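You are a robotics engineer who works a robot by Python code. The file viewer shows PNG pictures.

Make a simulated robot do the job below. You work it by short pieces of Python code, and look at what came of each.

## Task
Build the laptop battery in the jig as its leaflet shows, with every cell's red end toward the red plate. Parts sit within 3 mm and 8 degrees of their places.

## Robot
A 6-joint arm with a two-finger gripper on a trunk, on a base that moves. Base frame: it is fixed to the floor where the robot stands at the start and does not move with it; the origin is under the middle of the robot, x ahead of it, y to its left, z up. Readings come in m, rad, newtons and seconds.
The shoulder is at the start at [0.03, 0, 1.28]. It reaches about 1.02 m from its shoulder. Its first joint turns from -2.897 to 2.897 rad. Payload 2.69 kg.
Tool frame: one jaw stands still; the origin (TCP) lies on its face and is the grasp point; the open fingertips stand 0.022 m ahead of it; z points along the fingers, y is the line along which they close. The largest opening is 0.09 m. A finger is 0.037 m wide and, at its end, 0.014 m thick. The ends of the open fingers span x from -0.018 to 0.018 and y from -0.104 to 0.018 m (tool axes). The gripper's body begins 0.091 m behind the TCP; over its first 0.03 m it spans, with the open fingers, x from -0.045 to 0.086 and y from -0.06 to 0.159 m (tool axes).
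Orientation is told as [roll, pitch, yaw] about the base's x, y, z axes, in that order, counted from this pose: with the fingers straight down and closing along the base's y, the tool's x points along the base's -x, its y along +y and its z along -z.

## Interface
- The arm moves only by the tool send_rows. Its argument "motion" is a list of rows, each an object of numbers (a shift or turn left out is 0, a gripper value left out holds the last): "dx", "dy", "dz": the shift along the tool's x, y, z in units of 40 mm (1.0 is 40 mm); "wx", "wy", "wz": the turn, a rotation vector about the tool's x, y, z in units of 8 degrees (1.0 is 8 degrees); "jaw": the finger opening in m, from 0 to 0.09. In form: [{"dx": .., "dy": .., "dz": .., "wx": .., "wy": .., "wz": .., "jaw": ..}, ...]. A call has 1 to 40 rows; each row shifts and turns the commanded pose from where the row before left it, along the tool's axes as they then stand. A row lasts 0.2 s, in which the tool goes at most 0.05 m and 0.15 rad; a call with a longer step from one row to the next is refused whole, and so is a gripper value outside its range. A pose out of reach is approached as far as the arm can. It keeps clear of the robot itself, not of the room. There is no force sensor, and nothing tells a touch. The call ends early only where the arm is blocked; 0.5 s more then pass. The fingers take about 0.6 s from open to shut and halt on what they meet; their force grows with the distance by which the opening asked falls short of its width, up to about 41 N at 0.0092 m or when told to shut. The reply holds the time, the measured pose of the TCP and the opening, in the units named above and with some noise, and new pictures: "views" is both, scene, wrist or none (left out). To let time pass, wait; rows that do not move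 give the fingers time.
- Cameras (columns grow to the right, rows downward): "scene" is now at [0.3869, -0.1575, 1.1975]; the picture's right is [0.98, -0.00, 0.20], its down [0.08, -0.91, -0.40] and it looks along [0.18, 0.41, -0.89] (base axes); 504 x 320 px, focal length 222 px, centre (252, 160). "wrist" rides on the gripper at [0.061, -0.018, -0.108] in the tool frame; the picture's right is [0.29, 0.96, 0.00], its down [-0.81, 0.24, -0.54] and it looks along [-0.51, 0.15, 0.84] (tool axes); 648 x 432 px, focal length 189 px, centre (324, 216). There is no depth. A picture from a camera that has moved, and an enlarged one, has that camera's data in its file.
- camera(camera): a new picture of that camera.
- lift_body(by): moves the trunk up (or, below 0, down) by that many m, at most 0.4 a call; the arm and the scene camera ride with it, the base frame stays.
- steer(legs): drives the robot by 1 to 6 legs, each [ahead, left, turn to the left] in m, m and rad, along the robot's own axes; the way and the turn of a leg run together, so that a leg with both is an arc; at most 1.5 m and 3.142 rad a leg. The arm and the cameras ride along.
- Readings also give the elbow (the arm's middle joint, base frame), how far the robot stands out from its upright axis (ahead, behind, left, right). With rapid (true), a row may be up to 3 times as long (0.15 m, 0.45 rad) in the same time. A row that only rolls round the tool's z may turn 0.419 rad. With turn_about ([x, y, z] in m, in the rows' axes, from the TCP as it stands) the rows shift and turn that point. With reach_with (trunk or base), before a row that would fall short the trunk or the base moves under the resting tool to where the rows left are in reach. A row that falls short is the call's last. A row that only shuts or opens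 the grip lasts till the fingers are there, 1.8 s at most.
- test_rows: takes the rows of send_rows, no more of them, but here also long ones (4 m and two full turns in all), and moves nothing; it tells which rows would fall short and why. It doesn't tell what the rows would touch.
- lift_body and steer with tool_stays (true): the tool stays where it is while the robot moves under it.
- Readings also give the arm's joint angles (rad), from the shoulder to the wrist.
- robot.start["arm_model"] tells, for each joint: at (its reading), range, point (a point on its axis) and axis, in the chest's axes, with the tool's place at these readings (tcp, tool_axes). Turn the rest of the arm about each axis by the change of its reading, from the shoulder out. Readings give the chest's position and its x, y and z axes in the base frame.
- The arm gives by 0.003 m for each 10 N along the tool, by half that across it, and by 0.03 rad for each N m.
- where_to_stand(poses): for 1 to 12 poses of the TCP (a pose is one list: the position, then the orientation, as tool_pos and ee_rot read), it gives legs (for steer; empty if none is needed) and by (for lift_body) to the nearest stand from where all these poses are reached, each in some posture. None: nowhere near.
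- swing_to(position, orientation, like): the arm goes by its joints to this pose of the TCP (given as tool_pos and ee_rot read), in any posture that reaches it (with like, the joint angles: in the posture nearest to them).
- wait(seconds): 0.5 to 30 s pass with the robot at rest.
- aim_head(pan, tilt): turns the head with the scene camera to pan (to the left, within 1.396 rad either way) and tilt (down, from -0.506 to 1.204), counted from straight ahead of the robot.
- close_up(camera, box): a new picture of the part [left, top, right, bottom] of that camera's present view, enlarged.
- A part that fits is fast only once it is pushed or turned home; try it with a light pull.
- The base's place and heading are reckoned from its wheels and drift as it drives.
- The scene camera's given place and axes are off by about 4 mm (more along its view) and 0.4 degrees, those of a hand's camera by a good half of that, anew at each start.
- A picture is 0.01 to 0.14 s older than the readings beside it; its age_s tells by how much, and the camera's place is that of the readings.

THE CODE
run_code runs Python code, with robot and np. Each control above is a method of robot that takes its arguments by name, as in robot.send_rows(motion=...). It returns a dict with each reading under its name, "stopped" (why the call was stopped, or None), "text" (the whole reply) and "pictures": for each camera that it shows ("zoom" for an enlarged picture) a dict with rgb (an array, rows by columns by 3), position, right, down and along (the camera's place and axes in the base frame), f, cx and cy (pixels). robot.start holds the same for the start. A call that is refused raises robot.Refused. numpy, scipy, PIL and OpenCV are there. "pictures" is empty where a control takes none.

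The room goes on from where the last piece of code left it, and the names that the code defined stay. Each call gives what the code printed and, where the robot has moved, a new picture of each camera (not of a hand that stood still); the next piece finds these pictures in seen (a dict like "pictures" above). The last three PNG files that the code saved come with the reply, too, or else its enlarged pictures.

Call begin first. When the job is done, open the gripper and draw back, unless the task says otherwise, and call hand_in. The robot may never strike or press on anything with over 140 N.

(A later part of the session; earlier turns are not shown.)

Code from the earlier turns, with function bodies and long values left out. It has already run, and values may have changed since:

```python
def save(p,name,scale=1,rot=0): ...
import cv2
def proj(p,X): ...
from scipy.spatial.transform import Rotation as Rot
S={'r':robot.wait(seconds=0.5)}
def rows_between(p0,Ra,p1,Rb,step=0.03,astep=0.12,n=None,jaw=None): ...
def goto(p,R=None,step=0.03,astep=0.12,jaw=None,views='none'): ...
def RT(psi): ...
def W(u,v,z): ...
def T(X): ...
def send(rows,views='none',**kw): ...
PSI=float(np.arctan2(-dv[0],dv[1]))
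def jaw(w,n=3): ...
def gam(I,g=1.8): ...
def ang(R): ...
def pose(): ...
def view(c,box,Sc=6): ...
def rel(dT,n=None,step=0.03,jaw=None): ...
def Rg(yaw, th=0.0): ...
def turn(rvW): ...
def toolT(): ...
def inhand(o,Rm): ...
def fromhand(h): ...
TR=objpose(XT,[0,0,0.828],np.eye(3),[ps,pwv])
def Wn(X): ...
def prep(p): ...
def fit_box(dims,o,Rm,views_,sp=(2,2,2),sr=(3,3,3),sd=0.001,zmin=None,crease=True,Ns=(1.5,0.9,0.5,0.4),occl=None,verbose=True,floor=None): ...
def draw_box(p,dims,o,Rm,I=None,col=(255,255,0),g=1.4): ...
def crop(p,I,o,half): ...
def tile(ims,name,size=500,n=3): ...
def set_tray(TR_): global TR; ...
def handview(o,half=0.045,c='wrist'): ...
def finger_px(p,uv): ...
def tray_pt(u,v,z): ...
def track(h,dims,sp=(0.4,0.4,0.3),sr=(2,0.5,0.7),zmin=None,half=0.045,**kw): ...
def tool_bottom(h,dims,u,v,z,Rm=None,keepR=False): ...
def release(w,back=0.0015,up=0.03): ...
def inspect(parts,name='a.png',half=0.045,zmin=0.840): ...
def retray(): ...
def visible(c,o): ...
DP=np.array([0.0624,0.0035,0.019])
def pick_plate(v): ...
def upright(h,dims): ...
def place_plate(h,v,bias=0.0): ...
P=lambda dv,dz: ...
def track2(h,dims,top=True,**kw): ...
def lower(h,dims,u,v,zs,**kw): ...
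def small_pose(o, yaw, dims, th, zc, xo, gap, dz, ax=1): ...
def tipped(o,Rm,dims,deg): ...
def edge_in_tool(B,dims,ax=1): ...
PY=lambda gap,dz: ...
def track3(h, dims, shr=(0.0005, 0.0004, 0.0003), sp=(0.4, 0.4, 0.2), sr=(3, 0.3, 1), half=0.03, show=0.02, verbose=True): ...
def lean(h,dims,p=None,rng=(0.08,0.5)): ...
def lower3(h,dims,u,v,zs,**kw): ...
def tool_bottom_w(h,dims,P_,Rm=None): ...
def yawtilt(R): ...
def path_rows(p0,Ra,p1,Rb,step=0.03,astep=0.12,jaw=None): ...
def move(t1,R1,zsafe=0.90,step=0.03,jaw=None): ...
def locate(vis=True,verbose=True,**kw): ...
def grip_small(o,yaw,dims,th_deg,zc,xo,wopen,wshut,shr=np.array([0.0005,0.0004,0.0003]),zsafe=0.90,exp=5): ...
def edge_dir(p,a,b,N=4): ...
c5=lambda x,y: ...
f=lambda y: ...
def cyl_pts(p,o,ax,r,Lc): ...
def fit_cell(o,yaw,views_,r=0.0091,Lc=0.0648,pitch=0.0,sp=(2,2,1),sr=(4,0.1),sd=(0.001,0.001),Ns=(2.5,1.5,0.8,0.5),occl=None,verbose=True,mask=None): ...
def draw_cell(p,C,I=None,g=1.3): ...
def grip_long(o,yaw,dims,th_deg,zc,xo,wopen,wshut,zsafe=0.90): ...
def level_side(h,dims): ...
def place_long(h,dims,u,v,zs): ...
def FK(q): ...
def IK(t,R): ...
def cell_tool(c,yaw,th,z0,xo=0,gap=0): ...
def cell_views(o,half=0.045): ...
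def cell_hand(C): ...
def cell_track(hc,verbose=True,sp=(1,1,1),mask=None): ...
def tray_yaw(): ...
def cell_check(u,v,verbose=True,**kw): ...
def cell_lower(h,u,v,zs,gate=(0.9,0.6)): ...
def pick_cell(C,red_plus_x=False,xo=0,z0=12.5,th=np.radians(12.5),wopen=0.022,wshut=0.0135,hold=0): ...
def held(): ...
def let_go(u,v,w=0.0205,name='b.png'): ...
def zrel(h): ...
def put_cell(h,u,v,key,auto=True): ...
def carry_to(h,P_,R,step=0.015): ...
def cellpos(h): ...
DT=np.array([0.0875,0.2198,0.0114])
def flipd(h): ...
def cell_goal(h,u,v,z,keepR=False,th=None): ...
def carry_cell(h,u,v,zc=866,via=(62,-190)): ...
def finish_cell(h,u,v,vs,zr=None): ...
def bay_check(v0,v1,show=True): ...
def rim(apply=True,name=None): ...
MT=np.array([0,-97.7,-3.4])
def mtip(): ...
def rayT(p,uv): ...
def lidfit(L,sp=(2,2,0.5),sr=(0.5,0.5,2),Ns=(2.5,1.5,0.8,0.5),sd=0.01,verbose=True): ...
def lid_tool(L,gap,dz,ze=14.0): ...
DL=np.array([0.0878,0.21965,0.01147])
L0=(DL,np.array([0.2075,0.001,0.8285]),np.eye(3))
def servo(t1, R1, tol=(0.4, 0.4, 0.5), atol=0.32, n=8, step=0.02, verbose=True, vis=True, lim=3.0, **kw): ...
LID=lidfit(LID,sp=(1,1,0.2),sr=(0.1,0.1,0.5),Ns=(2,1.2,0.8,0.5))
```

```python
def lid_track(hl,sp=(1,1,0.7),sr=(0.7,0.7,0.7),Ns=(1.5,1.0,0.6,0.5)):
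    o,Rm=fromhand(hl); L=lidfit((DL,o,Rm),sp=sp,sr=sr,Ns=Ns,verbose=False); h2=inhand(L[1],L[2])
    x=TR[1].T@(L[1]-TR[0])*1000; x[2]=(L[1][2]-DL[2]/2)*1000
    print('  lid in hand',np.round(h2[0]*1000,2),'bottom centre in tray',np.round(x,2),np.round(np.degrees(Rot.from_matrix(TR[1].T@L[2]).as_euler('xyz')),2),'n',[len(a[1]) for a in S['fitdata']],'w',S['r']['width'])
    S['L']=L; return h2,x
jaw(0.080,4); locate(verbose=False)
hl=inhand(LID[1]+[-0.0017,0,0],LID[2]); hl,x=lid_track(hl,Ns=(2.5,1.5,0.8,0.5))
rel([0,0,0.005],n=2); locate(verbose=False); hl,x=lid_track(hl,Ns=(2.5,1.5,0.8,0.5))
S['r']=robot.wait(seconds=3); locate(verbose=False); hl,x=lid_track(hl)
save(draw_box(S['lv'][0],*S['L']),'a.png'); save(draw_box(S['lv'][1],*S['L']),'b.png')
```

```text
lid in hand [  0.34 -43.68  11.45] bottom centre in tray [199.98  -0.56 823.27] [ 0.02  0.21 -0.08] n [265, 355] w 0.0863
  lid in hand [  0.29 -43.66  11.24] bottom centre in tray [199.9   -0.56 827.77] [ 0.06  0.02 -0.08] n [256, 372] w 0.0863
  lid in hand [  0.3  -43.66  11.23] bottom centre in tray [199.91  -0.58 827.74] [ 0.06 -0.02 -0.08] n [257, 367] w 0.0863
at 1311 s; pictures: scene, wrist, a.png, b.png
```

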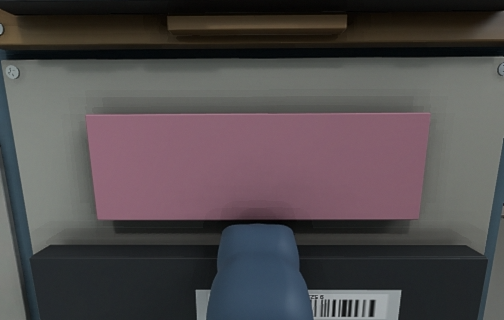

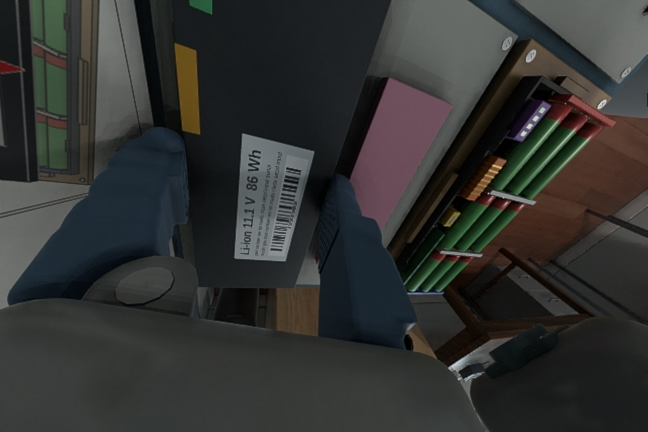

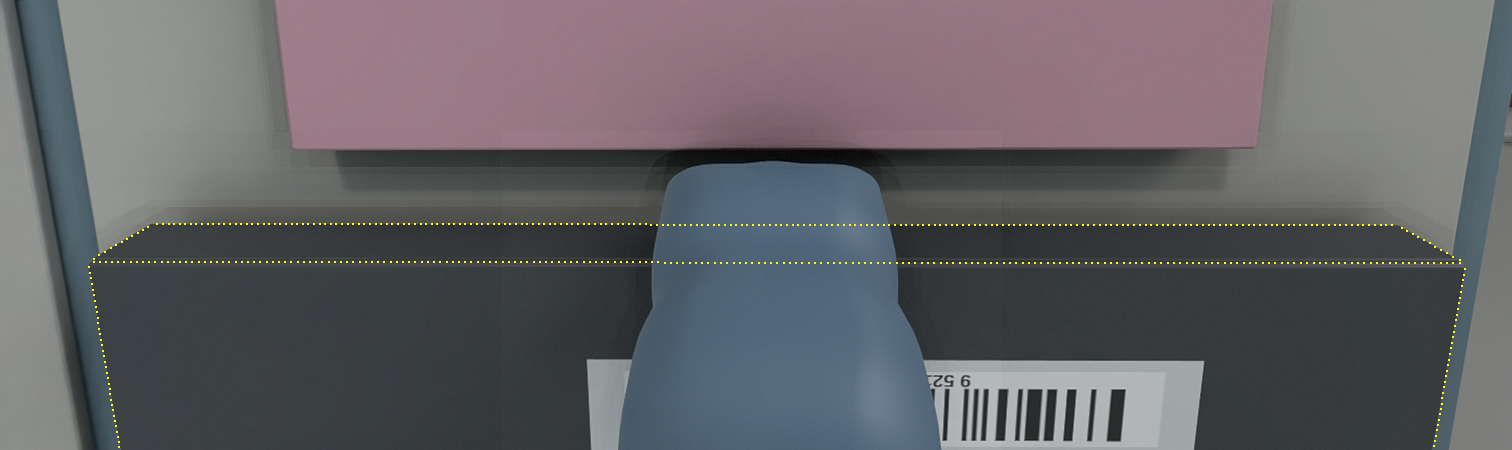

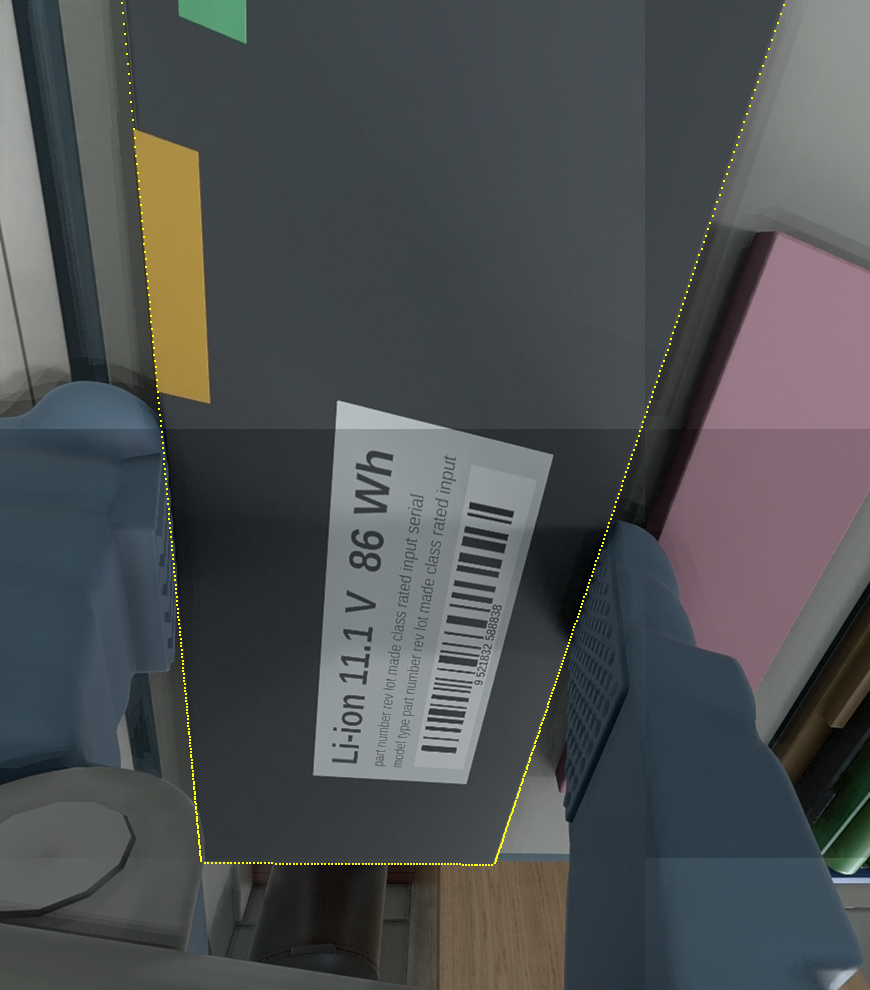

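```python
def lid_goal(hl,u,v,z,keepR=False):
    R=toolT()[1] if keepR else TR[1]@hl[1].T
    return W(*(tray_pt(u,v,z)+[0,0,DL[2]/2]-R@hl[0])),RT(PSI)@R
def lheld():
    if S['r']['width']<0.084: raise RuntimeError('lid lost')
rel([0,0,0.032],step=0.005); lheld()
t1,R1=lid_goal(hl,105,0,860); goto(t1,R1,step=0.012); lheld(); locate()
hl,x=lid_track(hl)
vs=[view('scene',[0,40,504,260],4),view('wrist',[330,20,640,330],4)]
B=fit_box(DT,TR[0]+[0,0,0.0058],TR[1],vs,sp=(1,1,0.1),sr=(0.02,0.02,1),sd=0.2,crease=False,occl=finger_px,Ns=(1.2,0.8,0.5))
I=draw_box(vs[0],*B); PL={}
for nm,v in [('blue',105),('w1',35),('w2',-35),('red',-105)]:
    P_=fit_box(DP,tray_pt(-9,v,839.4),TR[1],vs,sp=(1,1,0.2),sr=(1,0.1,0.5),zmin=0.846,occl=finger_px,Ns=(1.2,0.8,0.5),verbose=False)
    tp=P_[1]+P_[2][:,2]*DP[2]/2; PL[nm]=tp; print(nm,np.round(tp*1000,2),'rel tray',np.round(B[2].T@(tp-B[1])*1000,2),np.round(np.degrees(Rot.from_matrix(P_[2]).as_euler('xyz')),2)); I=draw_box(vs[0],*P_,I=I,col=(0,255,255))
save(I,'a.png'); save(draw_box(vs[1],*B),'b.png')
```

```text
loc [ 65.21  -0.55 886.34] [11.85  0.15 89.85] n 7 rms 0.5 corr [-0.1  0.   0.4] w 0.0863 dropped ['sj1', 'sj3']
  lid in hand [  0.46 -43.57  11.32] bottom centre in tray [105.6   -1.46 860.59] [ 0.03  0.37 -0.02] n [259, 388] w 0.0863
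box [ 88.21 219.82  10.55] at [ -0.35   0.21 833.64] [ 0.03 -0.02  0.02] n [516, 267] med 0.04
blue [ -8.94 105.13 848.83] rel tray [ -8.56 104.93  15.15] [-1.12  0.   -0.18]
w1 [ -9.8   34.73 848.98] rel tray [-9.43 34.53 15.33] [ 0.41  0.01 -0.09]
w2 [ -9.84 -35.1  848.92] rel tray [ -9.49 -35.3   15.3 ] [ 0.29 -0.    0.03]
red [  -9.86 -104.83  848.57] rel tray [  -9.53 -105.03   14.98] [ 0.72 -0.02  0.02]
at 1315 s; pictures: scene, wrist, b.png
```

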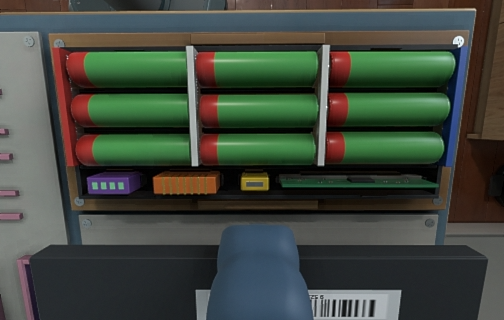

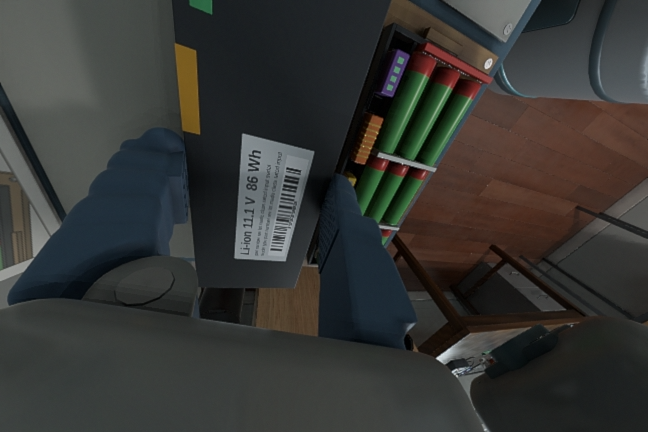

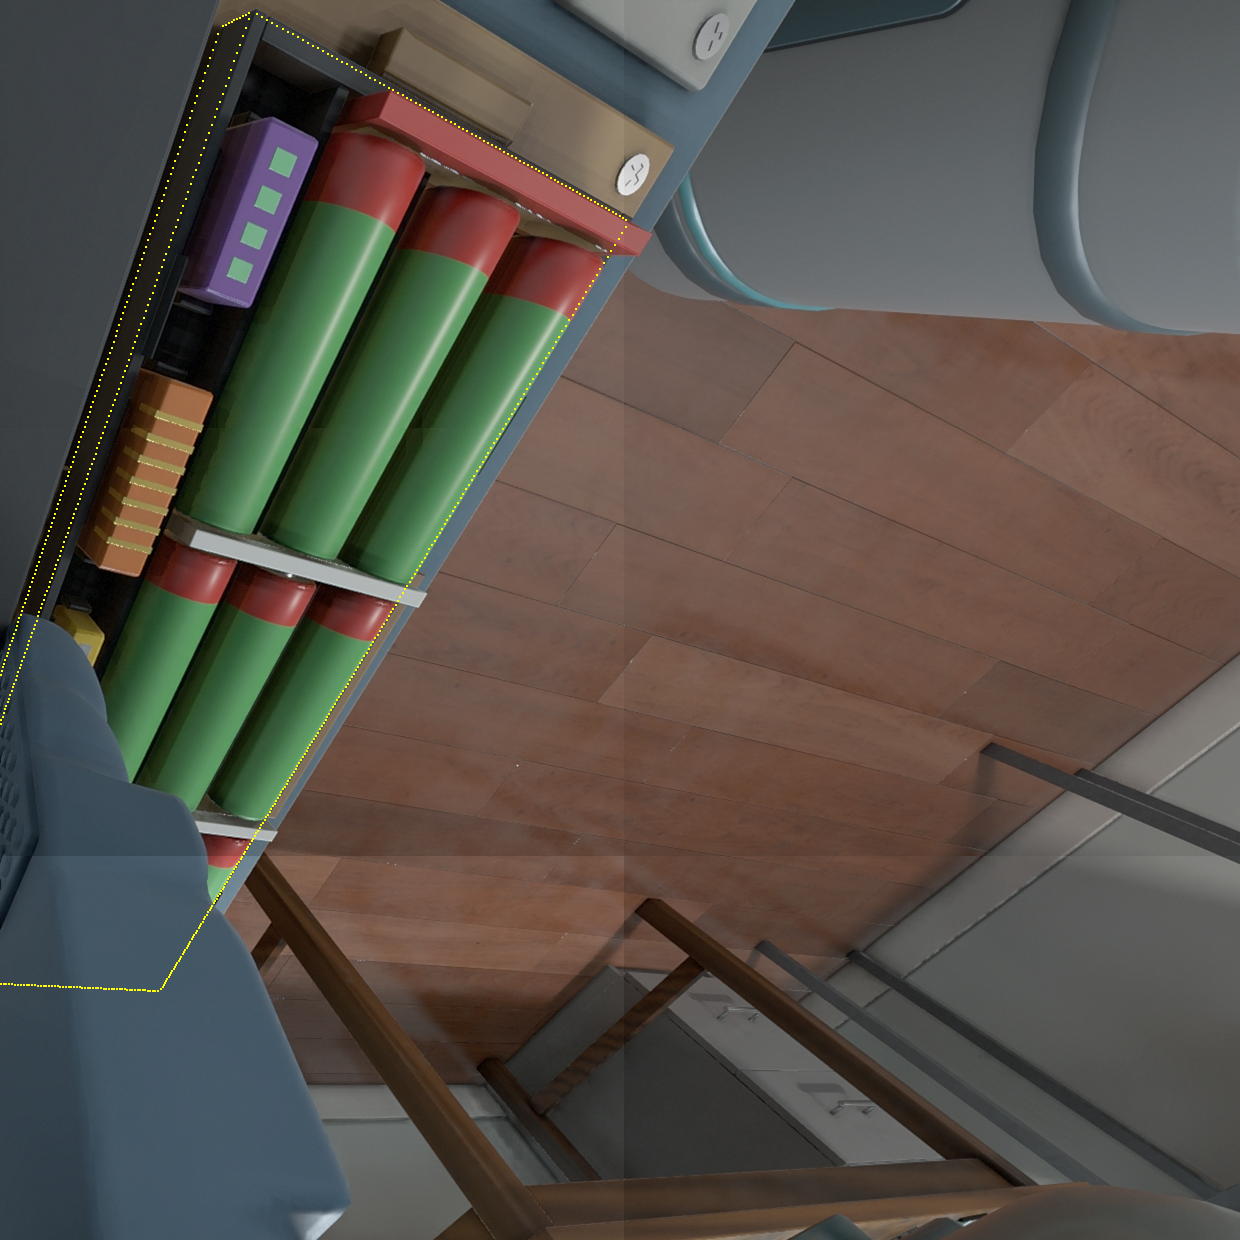

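```python
TR=(np.array([-0.00035,0.00017,0.8279]),Rot.from_euler('z',np.radians(0.02)).as_matrix())
t1,R1=lid_goal(hl,-0.3,0,859); rows=rows_between(*pose(),t1,R1,step=0.012); tx=robot.test_rows(motion=rows)['text']; print(tx[:200])
assert 'every row is in reach' in tx
send(rows); lheld(); locate(); hl,x=lid_track(hl)
servo(*lid_goal(hl,-0.3,0,854),tol=(0.5,0.4,0.8),atol=0.28); hl,x=lid_track(hl)
save(draw_box(S['lv'][0],*S['L']),'a.png'); save(draw_box(S['lv'][1],*S['L']),'b.png')
```

```text
every row is in reach
loc [-41.76   0.56 883.01] [11.71  0.2  90.3 ] n 3 rms 0.2 corr [-0.1 -0.2  0.1] w 0.0863 dropped []
  lid in hand [  0.56 -43.72  11.34] bottom centre in tray [ -0.9   -0.02 857.29] [0.09 0.04 0.46] n [262, 229] w 0.0863
servo it 4 at [-41.43   0.67 879.92] err [ 0.26  0.27 -0.24] rot err [ 0.26 -0.12 -0.09] lag [-0.5 -0.3 -1.5] w 0.0863
  lid in hand [  0.53 -43.72  11.35] bottom centre in tray [ -0.65  -0.34 854.05] [-0.15  0.28 -0.07] n [261, 212] w 0.0863
at 1322 s; pictures: scene, wrist, a.png, b.png
```

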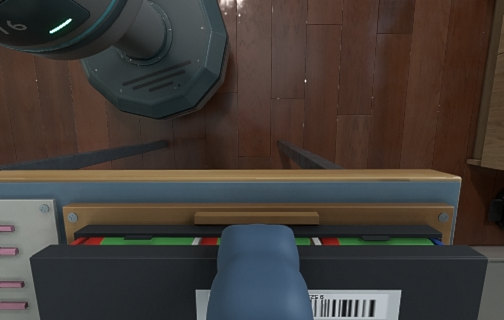

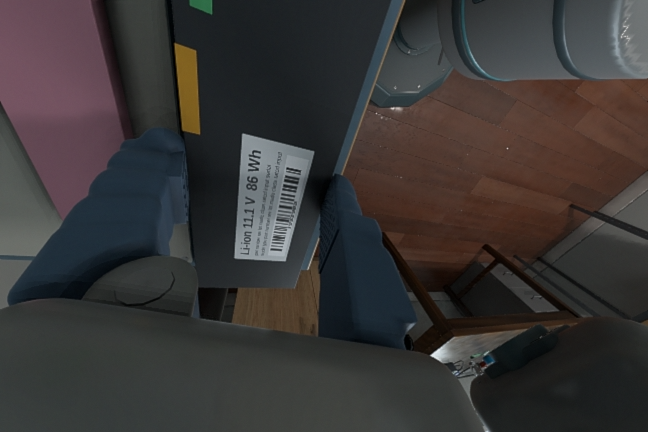

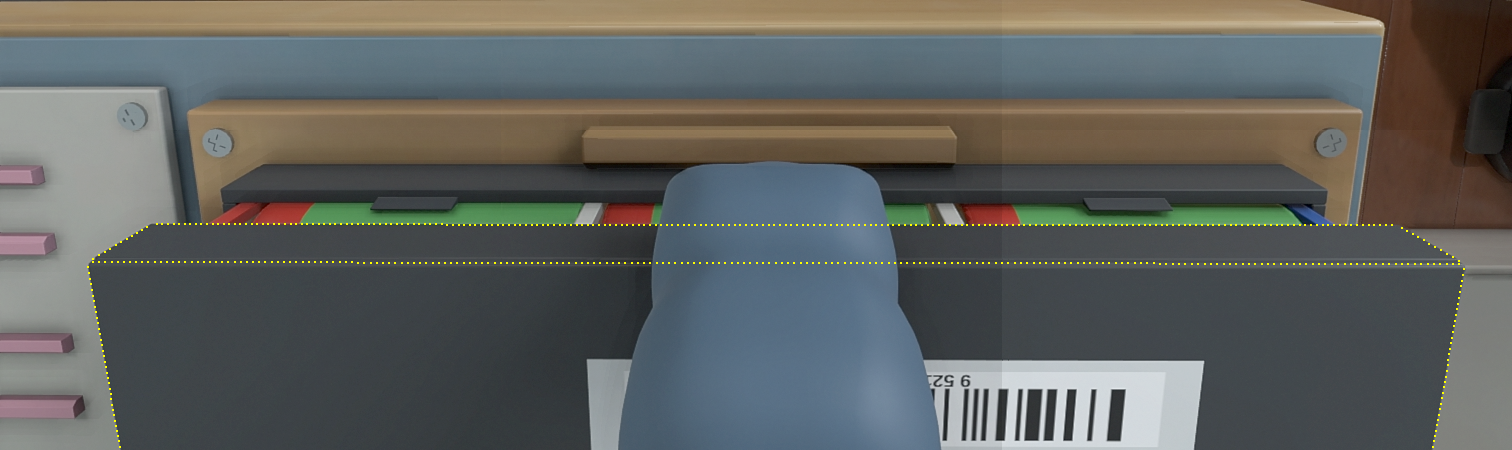

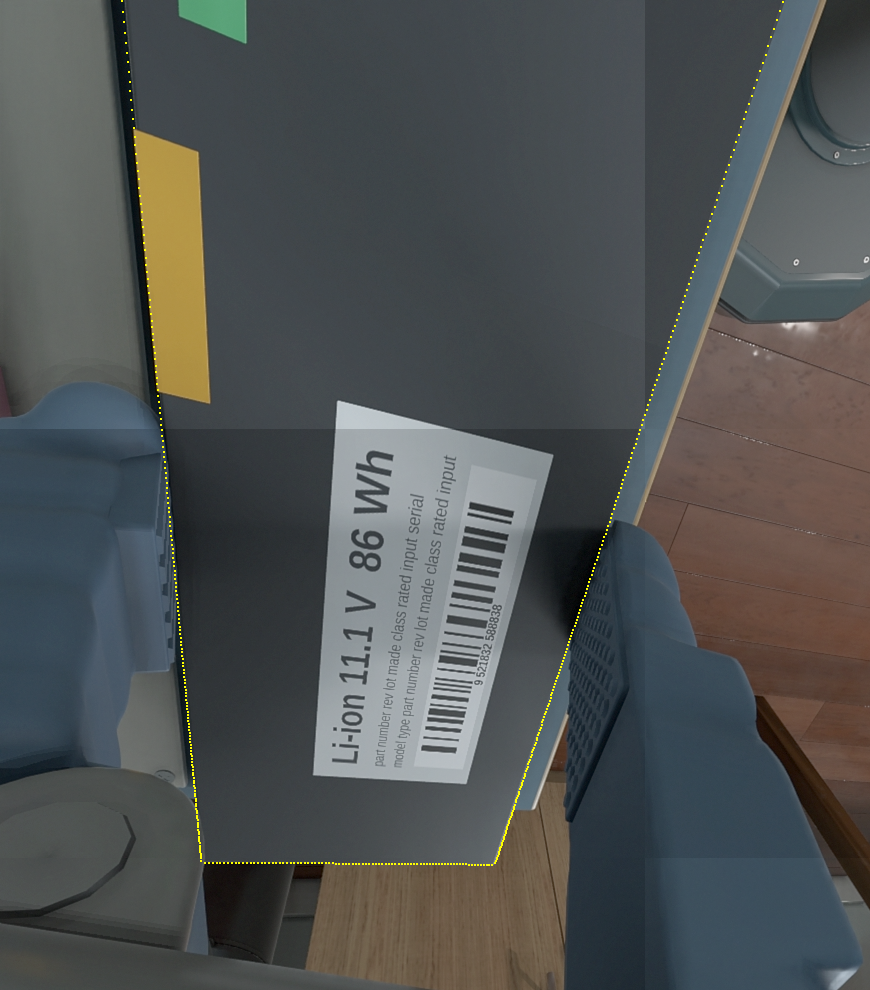

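```python
def tray_rel():
    p=view('scene',[20,190,490,300],5); L=S['L']
    row=proj(p,Wn(L[1]+L[2]@(np.array([-0.5,0,-0.5])*DL)))[1]
    oc=lambda p,uv: finger_px(p,uv)|(uv[:,1]>row-6)
    B=fit_box(np.array([0.0878,0.2198,0.0114]),TR[0]+[0,0,0.0058],TR[1],[p],sp=(1,1,0.02),sr=(0.02,0.02,0.5),crease=True,occl=oc,Ns=(1.0,0.6,0.4),verbose=False)
    d=B[2].T@(L[1]-B[1])*1000; print('  tray',np.round(B[1]*1000,2),'yaw %.2f'%np.degrees(Rot.from_matrix(B[2]).as_euler('xyz')[2]),'lid rel',np.round(d[:2],2),'n',len(S['fitdata'][0][1]))
    S['rel']=draw_box(p,*L,I=draw_box(p,*B,col=(0,255,255))); return d
tray_rel()
def lid_lower(hl,u,v,zs):
    for z in zs:
        t1,_=lid_goal(hl,u,v,z,keepR=True); d=T(t1)-toolT()[0]; d[:2]=np.clip(d[:2]*0.7,-0.0006,0.0006)
        rel(d,n=1); locate(verbose=False); h2,x=lid_track(hl)
        dr=np.degrees(Rot.from_matrix(hl[1].T@h2[1]).magnitude())
        if x[2]-z>1.5 or np.linalg.norm(h2[0]-hl[0])>0.0006 or dr>0.6: print('check: held up or slipped',dr); return False
        for i in range(3):
            if x[2]>849.6 and (abs(x[0]-u)>0.55 or abs(x[1]-v)>0.4):
                d=np.array([u-x[0],v-x[1],0])/1000; d=np.where(abs(d)>0.00035,d*0.8,0); rel(d,n=1); locate(verbose=False); h2,x=lid_track(hl)
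        S['x']=x
    return True
ok=lid_lower(hl,-0.3,0,[852,850.5]); tray_rel(); save(S['rel'],'a.png',0.8); save(np.zeros((4,4,3),np.uint8),'z.png')
```

```text
tray [ -0.2   -0.09 833.71] yaw -0.01 lid rel [-0.81 -0.08] n 393
  lid in hand [  0.54 -43.73  11.36] bottom centre in tray [  0.11  -0.19 851.77] [-0.16  0.27 -0.06] n [261, 211] w 0.0863
  lid in hand [  0.52 -43.74  11.28] bottom centre in tray [ -0.48  -0.14 851.09] [-0.15  0.11 -0.08] n [264, 205] w 0.0863
  tray [ -0.22  -0.12 833.71] yaw 0.00 lid rel [-0.61  0.14] n 385
at 1324 s; pictures: scene, wrist, a.png
```

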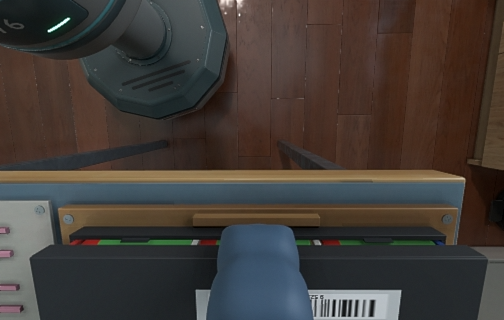

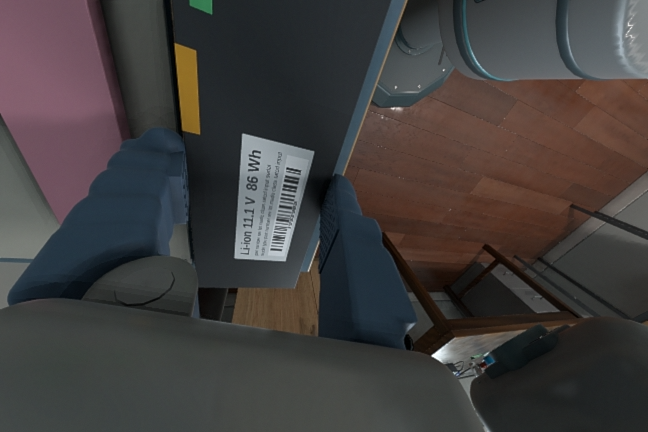

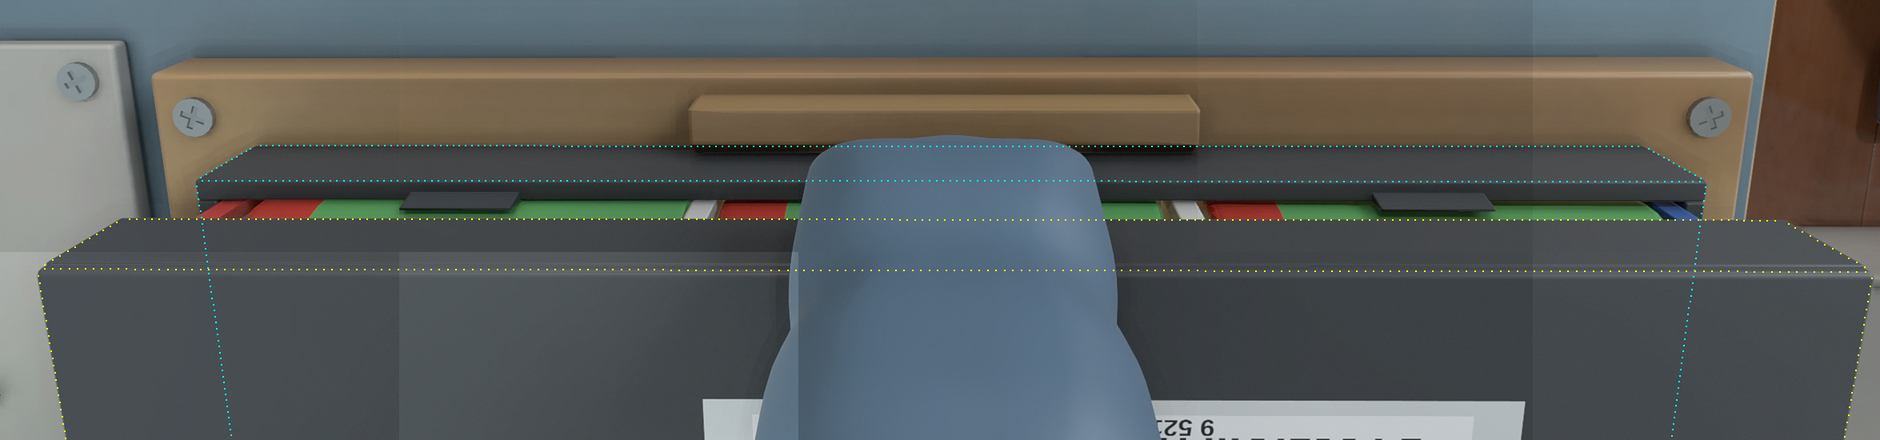

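```python
ok=lid_lower(hl,-0.2,-0.2,[849,847.2,845,843]); tray_rel(); save(S['rel'],'a.png',0.8); save(np.zeros((4,4,3),np.uint8),'z.png')
```

```text
lid in hand [  0.39 -43.59  11.41] bottom centre in tray [ -1.08   0.09 848.47] [-0.21  0.36 -0.07] n [235, 242] w 0.0863
  lid in hand [ -0.13 -43.72  11.13] bottom centre in tray [  0.33  -0.23 847.73] [-0.55 -0.21 -0.33] n [263, 244] w 0.0863
check: held up or slipped 0.6776216631966661
  tray [ -0.23  -0.09 833.7 ] yaw -0.00 lid rel [0.2  0.03] n 385
at 1326 s; pictures: scene, wrist, a.png
```

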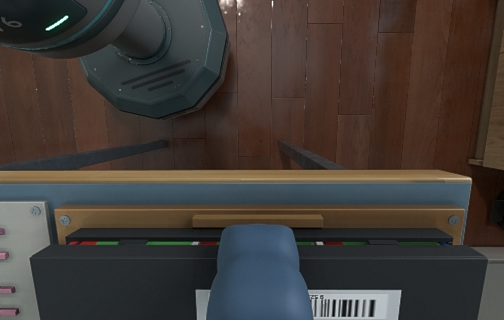

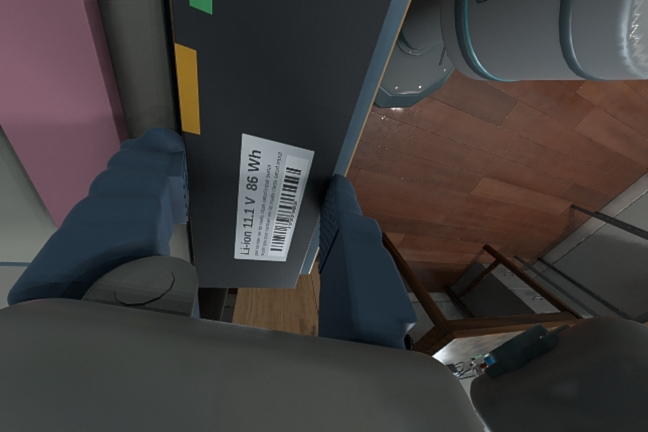

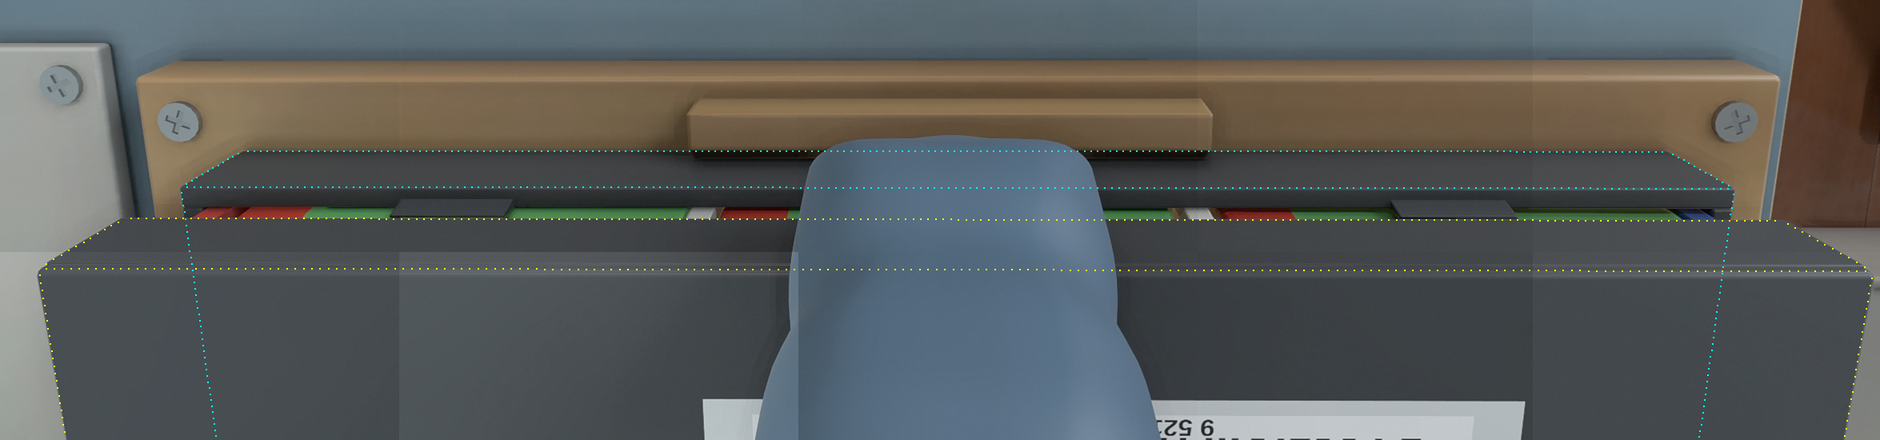

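```python
def label_px():
    p=view('wrist',[130,0,420,330],3); g=p['rgb'].astype(np.float32); 
    sub=g[380:800,295:575].mean(2); m=(sub>0.5*(np.percentile(sub,15)+np.percentile(sub,90))).astype(np.uint8)
    m=cv2.morphologyEx(m,cv2.MORPH_CLOSE,np.ones((15,15),np.uint8)); cs,_=cv2.findContours(m,cv2.RETR_EXTERNAL,cv2.CHAIN_APPROX_NONE); c=max(cs,key=cv2.contourArea)[:,0]+[295,380]
    pts=np.array([c[np.argmax(c@np.array(d))] for d in [(-1,-1.5),(1,-0.8),(1,1),(-1,1)]])
    return pts
print(label_px().tolist())
LAB=label_px()
def lid_state(hl):
    o,Rm=fromhand(hl); S['L']=(DL,o,Rm); x=TR[1].T@(o-TR[0])*1000; x[2]=(o[2]-DL[2]/2)*1000; sl=np.abs(label_px()-LAB).max()
    print('  bottom centre',np.round(x,2),np.round(np.degrees(Rot.from_matrix(TR[1].T@Rm).as_euler('xyz')),2),'label shift px',sl,'w',S['r']['width']); return x,sl
def lid_lower(hl,u,v,zs):
    for z in zs:
        t1,_=lid_goal(hl,u,v,z,keepR=True); d=T(t1)-toolT()[0]; d[:2]=np.clip(d[:2]*0.6,-0.0005,0.0005)
        rel(d,n=1); locate(verbose=False); x,sl=lid_state(hl); S['x']=x
        if x[2]-z>1.4 or sl>3: print('check: held up or slipped'); return False
    return True
lid_state(hl)
ok=lid_lower(hl,-0.1,-0.2,[845.5,843.2,841.3]); tray_rel(); save(S['rel'],'a.png',0.8); save(np.zeros((4,4,3),np.uint8),'z.png')
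```

```text
[[338, 400], [552, 455], [466, 783], [313, 774]]
  bottom centre [  0.29  -0.89 847.51] [-0.17  0.28 -0.07] label shift px 0 w 0.0863
  bottom centre [  0.55  -0.63 845.45] [-0.15  0.27 -0.06] label shift px 0 w 0.0863
  bottom centre [  0.13  -0.56 842.92] [-0.14  0.29 -0.06] label shift px 0 w 0.0863
  bottom centre [  0.05  -0.02 840.21] [ 0.1   0.04 -0.14] label shift px 0 w 0.0863
  tray [ -0.24   0.26 833.71] yaw -0.11 lid rel [-0.07 -0.1 ] n 198
at 1330 s; pictures: scene, wrist, a.png
```

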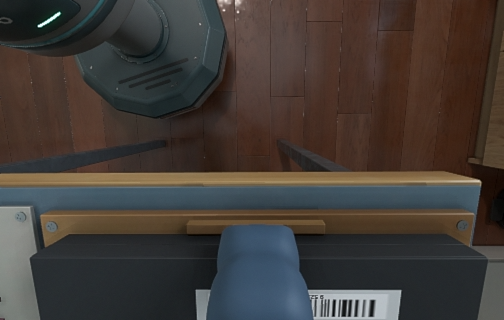

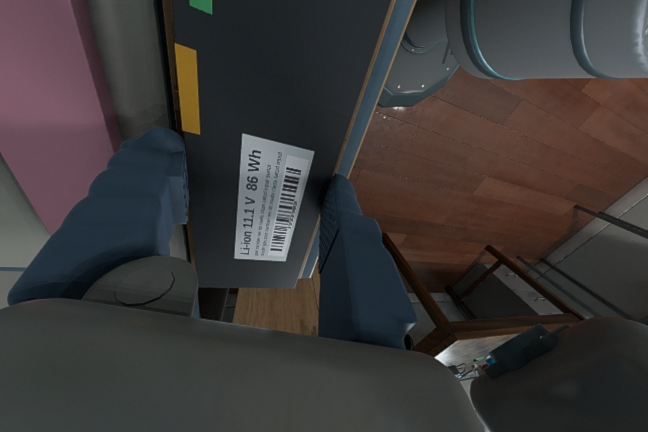

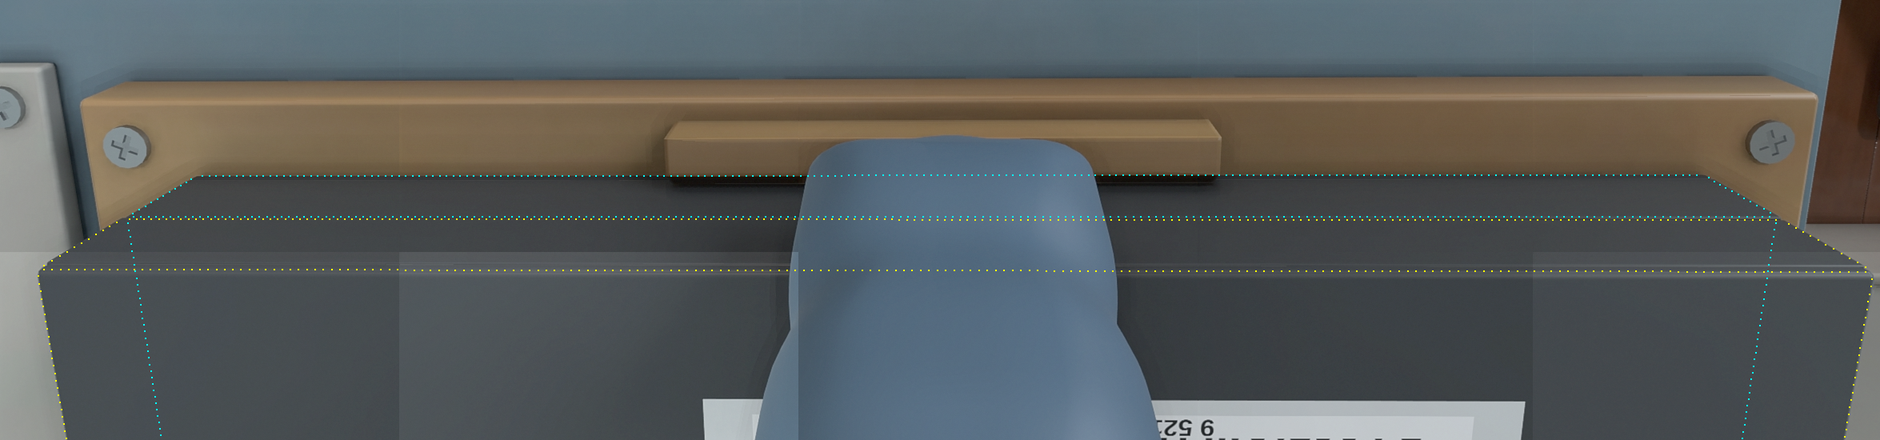

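```python
for i in range(3):
    rel([0,0,-0.0015],n=1); locate(verbose=False); x,sl=lid_state(hl)
    if sl>4: break
tray_rel(); p=view('scene',[20,190,490,300],4); save(gam(p['rgb'],1.8),'a.png'); save(np.zeros((4,4,3),np.uint8),'z.png')
```

```text
bottom centre [ -0.04   0.02 840.  ] [ 0.13 -0.14 -0.14] label shift px 0 w 0.0863
  bottom centre [ -0.03   0.02 839.98] [ 0.12 -0.16 -0.14] label shift px 1 w 0.0863
  bottom centre [ -0.07   0.03 839.99] [ 0.12 -0.22 -0.15] label shift px 1 w 0.0863
  tray [ -0.46   0.43 833.7 ] yaw -0.11 lid rel [ 0.04 -0.23] n 198
at 1332 s; pictures: scene, wrist, a.png
```

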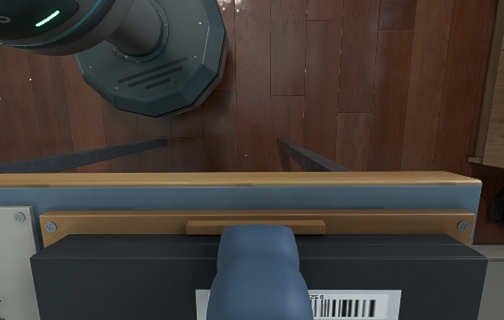

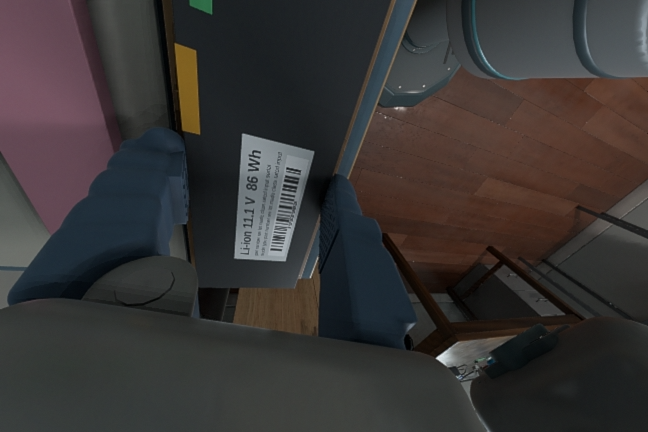

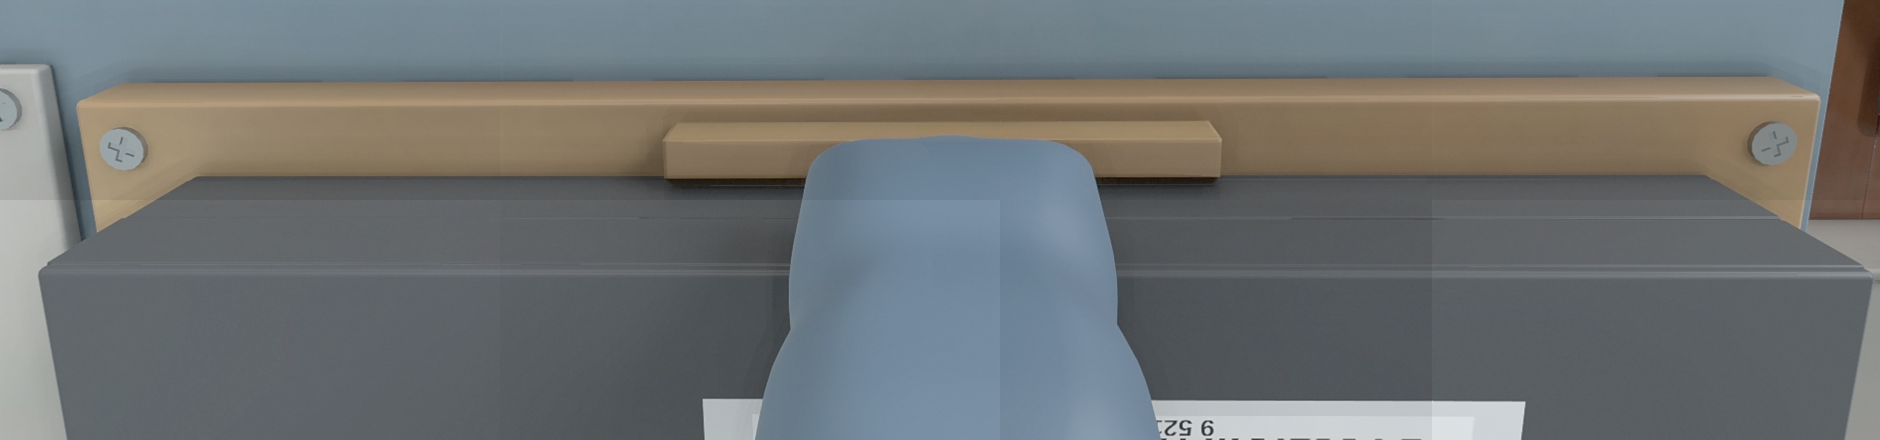

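```python
ims=[gam(p['rgb'],1.8)]
for i in range(5):
    rel([0,0,0.0016],n=1); locate(verbose=False); x,sl=lid_state(hl)
    if x[2]>841.4 or sl>4: break
p=view('scene',[20,190,490,300],4); ims.append(gam(p['rgb'],1.8)); save(np.vstack(ims),'a.png'); save(np.zeros((4,4,3),np.uint8),'z.png')
```

```text
bottom centre [ -0.03   0.03 839.99] [ 0.11 -0.16 -0.15] label shift px 0 w 0.0863
  bottom centre [ -0.01   0.01 840.14] [ 0.12 -0.05 -0.14] label shift px 0 w 0.0863
  bottom centre [  0.04   0.09 840.36] [ 0.06  0.18 -0.17] label shift px 0 w 0.0863
  bottom centre [ -0.03   0.1  840.75] [-0.05  0.24 -0.13] label shift px 1 w 0.0863
  bottom centre [  0.02   0.27 841.64] [-0.29  0.48 -0.08] label shift px 1 w 0.0863
at 1339 s; pictures: scene, wrist, a.png
```

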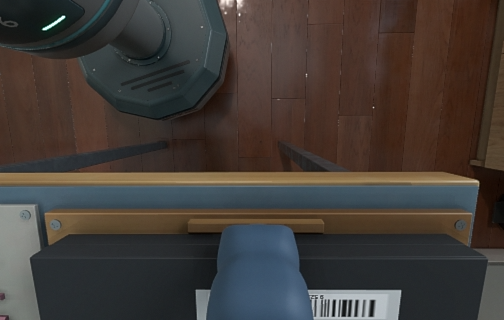

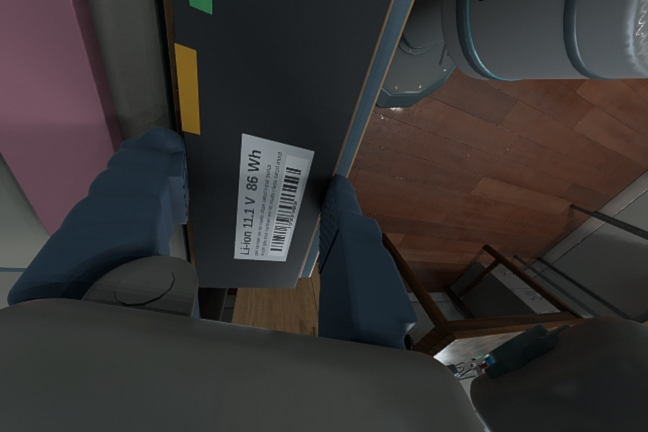

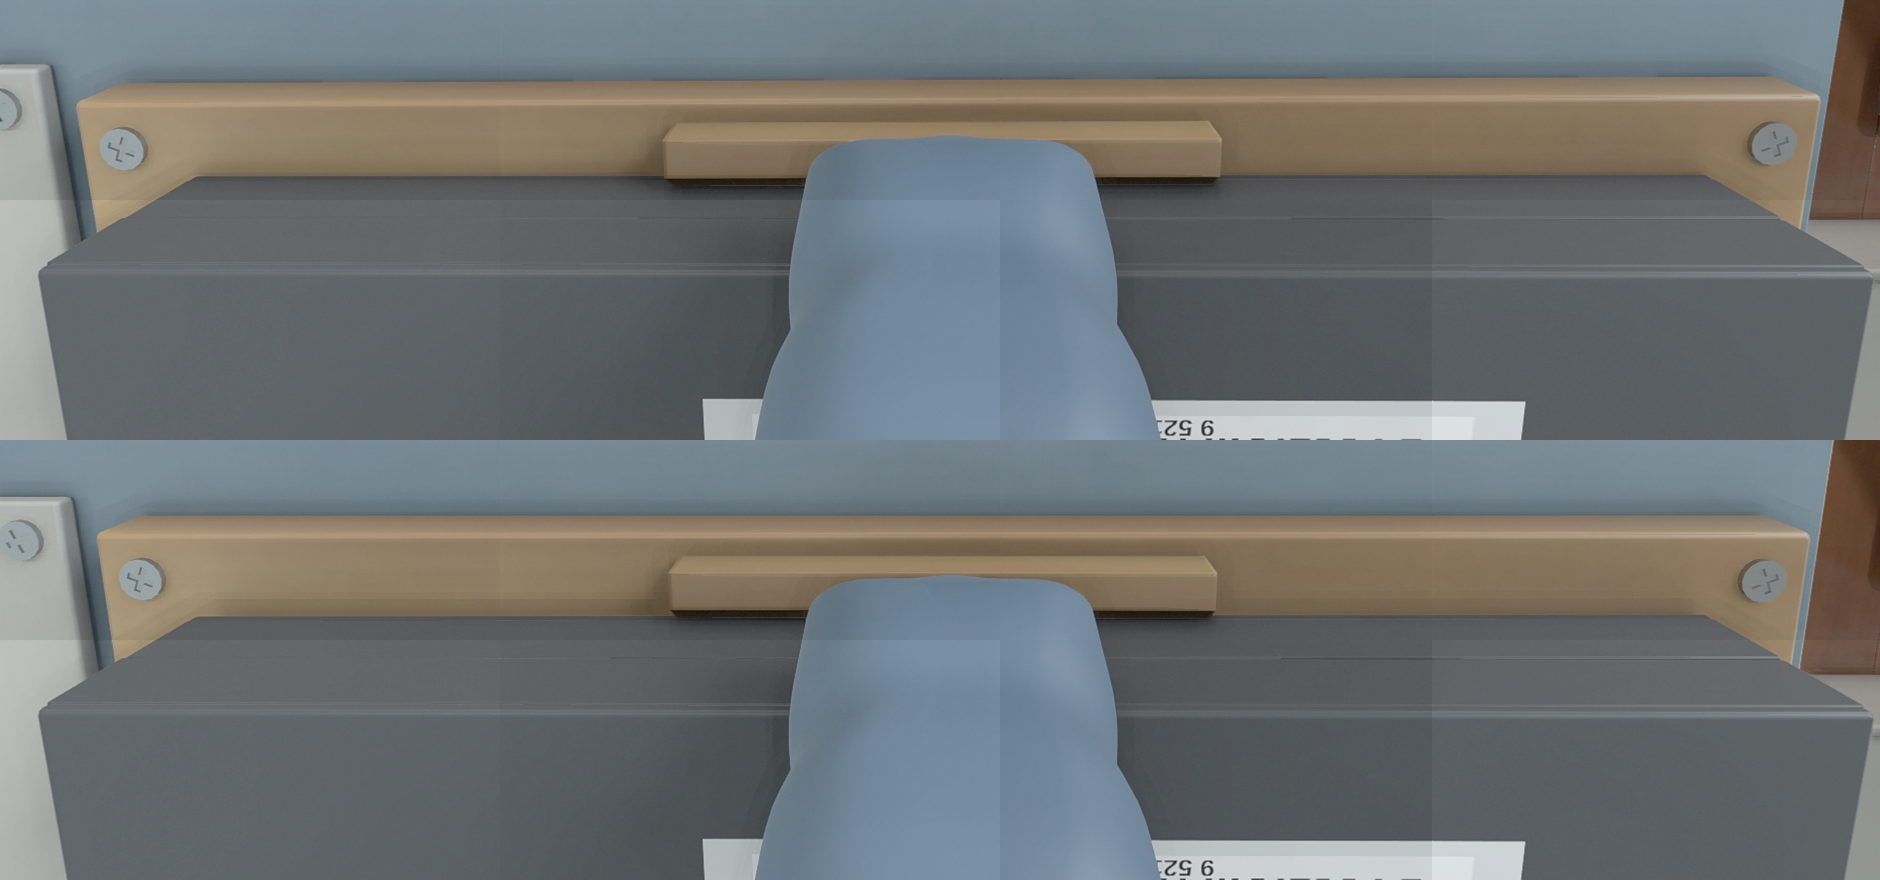

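```python
for i in range(3):
    rel([0,0,-0.0016],n=1); locate(verbose=False); x,sl=lid_state(hl)
jaw(0.09,4); locate(verbose=False); mtip()
rel([-0.0015,0,0.001],n=1); locate(verbose=False); mtip()
rel([0,0,0.012],step=0.004); rel([0,0,0.04],step=0.012); locate(); mtip()
move(W(0.02,0,0.95),Rg(np.pi/2,np.radians(10)),zsafe=0.93); locate()
vs=[view('scene',[40,80,470,320],4),view('wrist',[200,0,560,330],3)]
DPK=np.array([0.0878,0.2197,0.0233])
PK=fit_box(DPK,np.array([-0.0003,0.0002,0.8396]),np.eye(3),vs,sp=(1,1,1),sr=(0.5,0.5,0.5),sd=0.3,crease=False,occl=finger_px,Ns=(1.5,0.9,0.5))
print('top z %.2f'%((PK[1][2]+PK[0][2]/2)*1000))
save(draw_box(vs[0],*PK),'a.png'); save(draw_box(vs[1],*PK),'b.png')
```

```text
bottom centre [ -0.04   0.16 841.23] [-0.09  0.3  -0.07] label shift px 1 w 0.0863
  bottom centre [ -0.09   0.09 840.33] [ 0.1   0.11 -0.06] label shift px 1 w 0.0863
  bottom centre [ -0.11   0.17 840.23] [ 0.05 -0.01 -0.09] label shift px 1 w 0.0863
moving tip centre [ 54.3   2.3 848.3] to leaflet 185.5 fixed tip [-46.6   2.7 843.4]
moving tip centre [ 53.8   2.4 849. ] to leaflet 186.2 fixed tip [-47.    2.8 844.1]
loc [-45.03   1.09 916.86] [11.92  0.23 89.78] n 5 rms 0.6 corr [0.  0.1 0.1] w 0.0901 dropped []
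moving tip centre [ 51.3   0.7 900. ] to leaflet 214.2 fixed tip [-49.6   1.  895.1]
loc [ 20.71  -0.13 949.88] [10.   -0.21 89.77] n 9 rms 0.4 corr [0.3 0.4 0.5] w 0.0901 dropped []
box [ 87.98 219.27  23.39] at [ -0.42   0.32 840.01] [ 0.1  -0.2  -0.04] n [601, 414] med 0.05
top z 851.70
at 1354 s; pictures: scene, wrist, a.png, b.png
```

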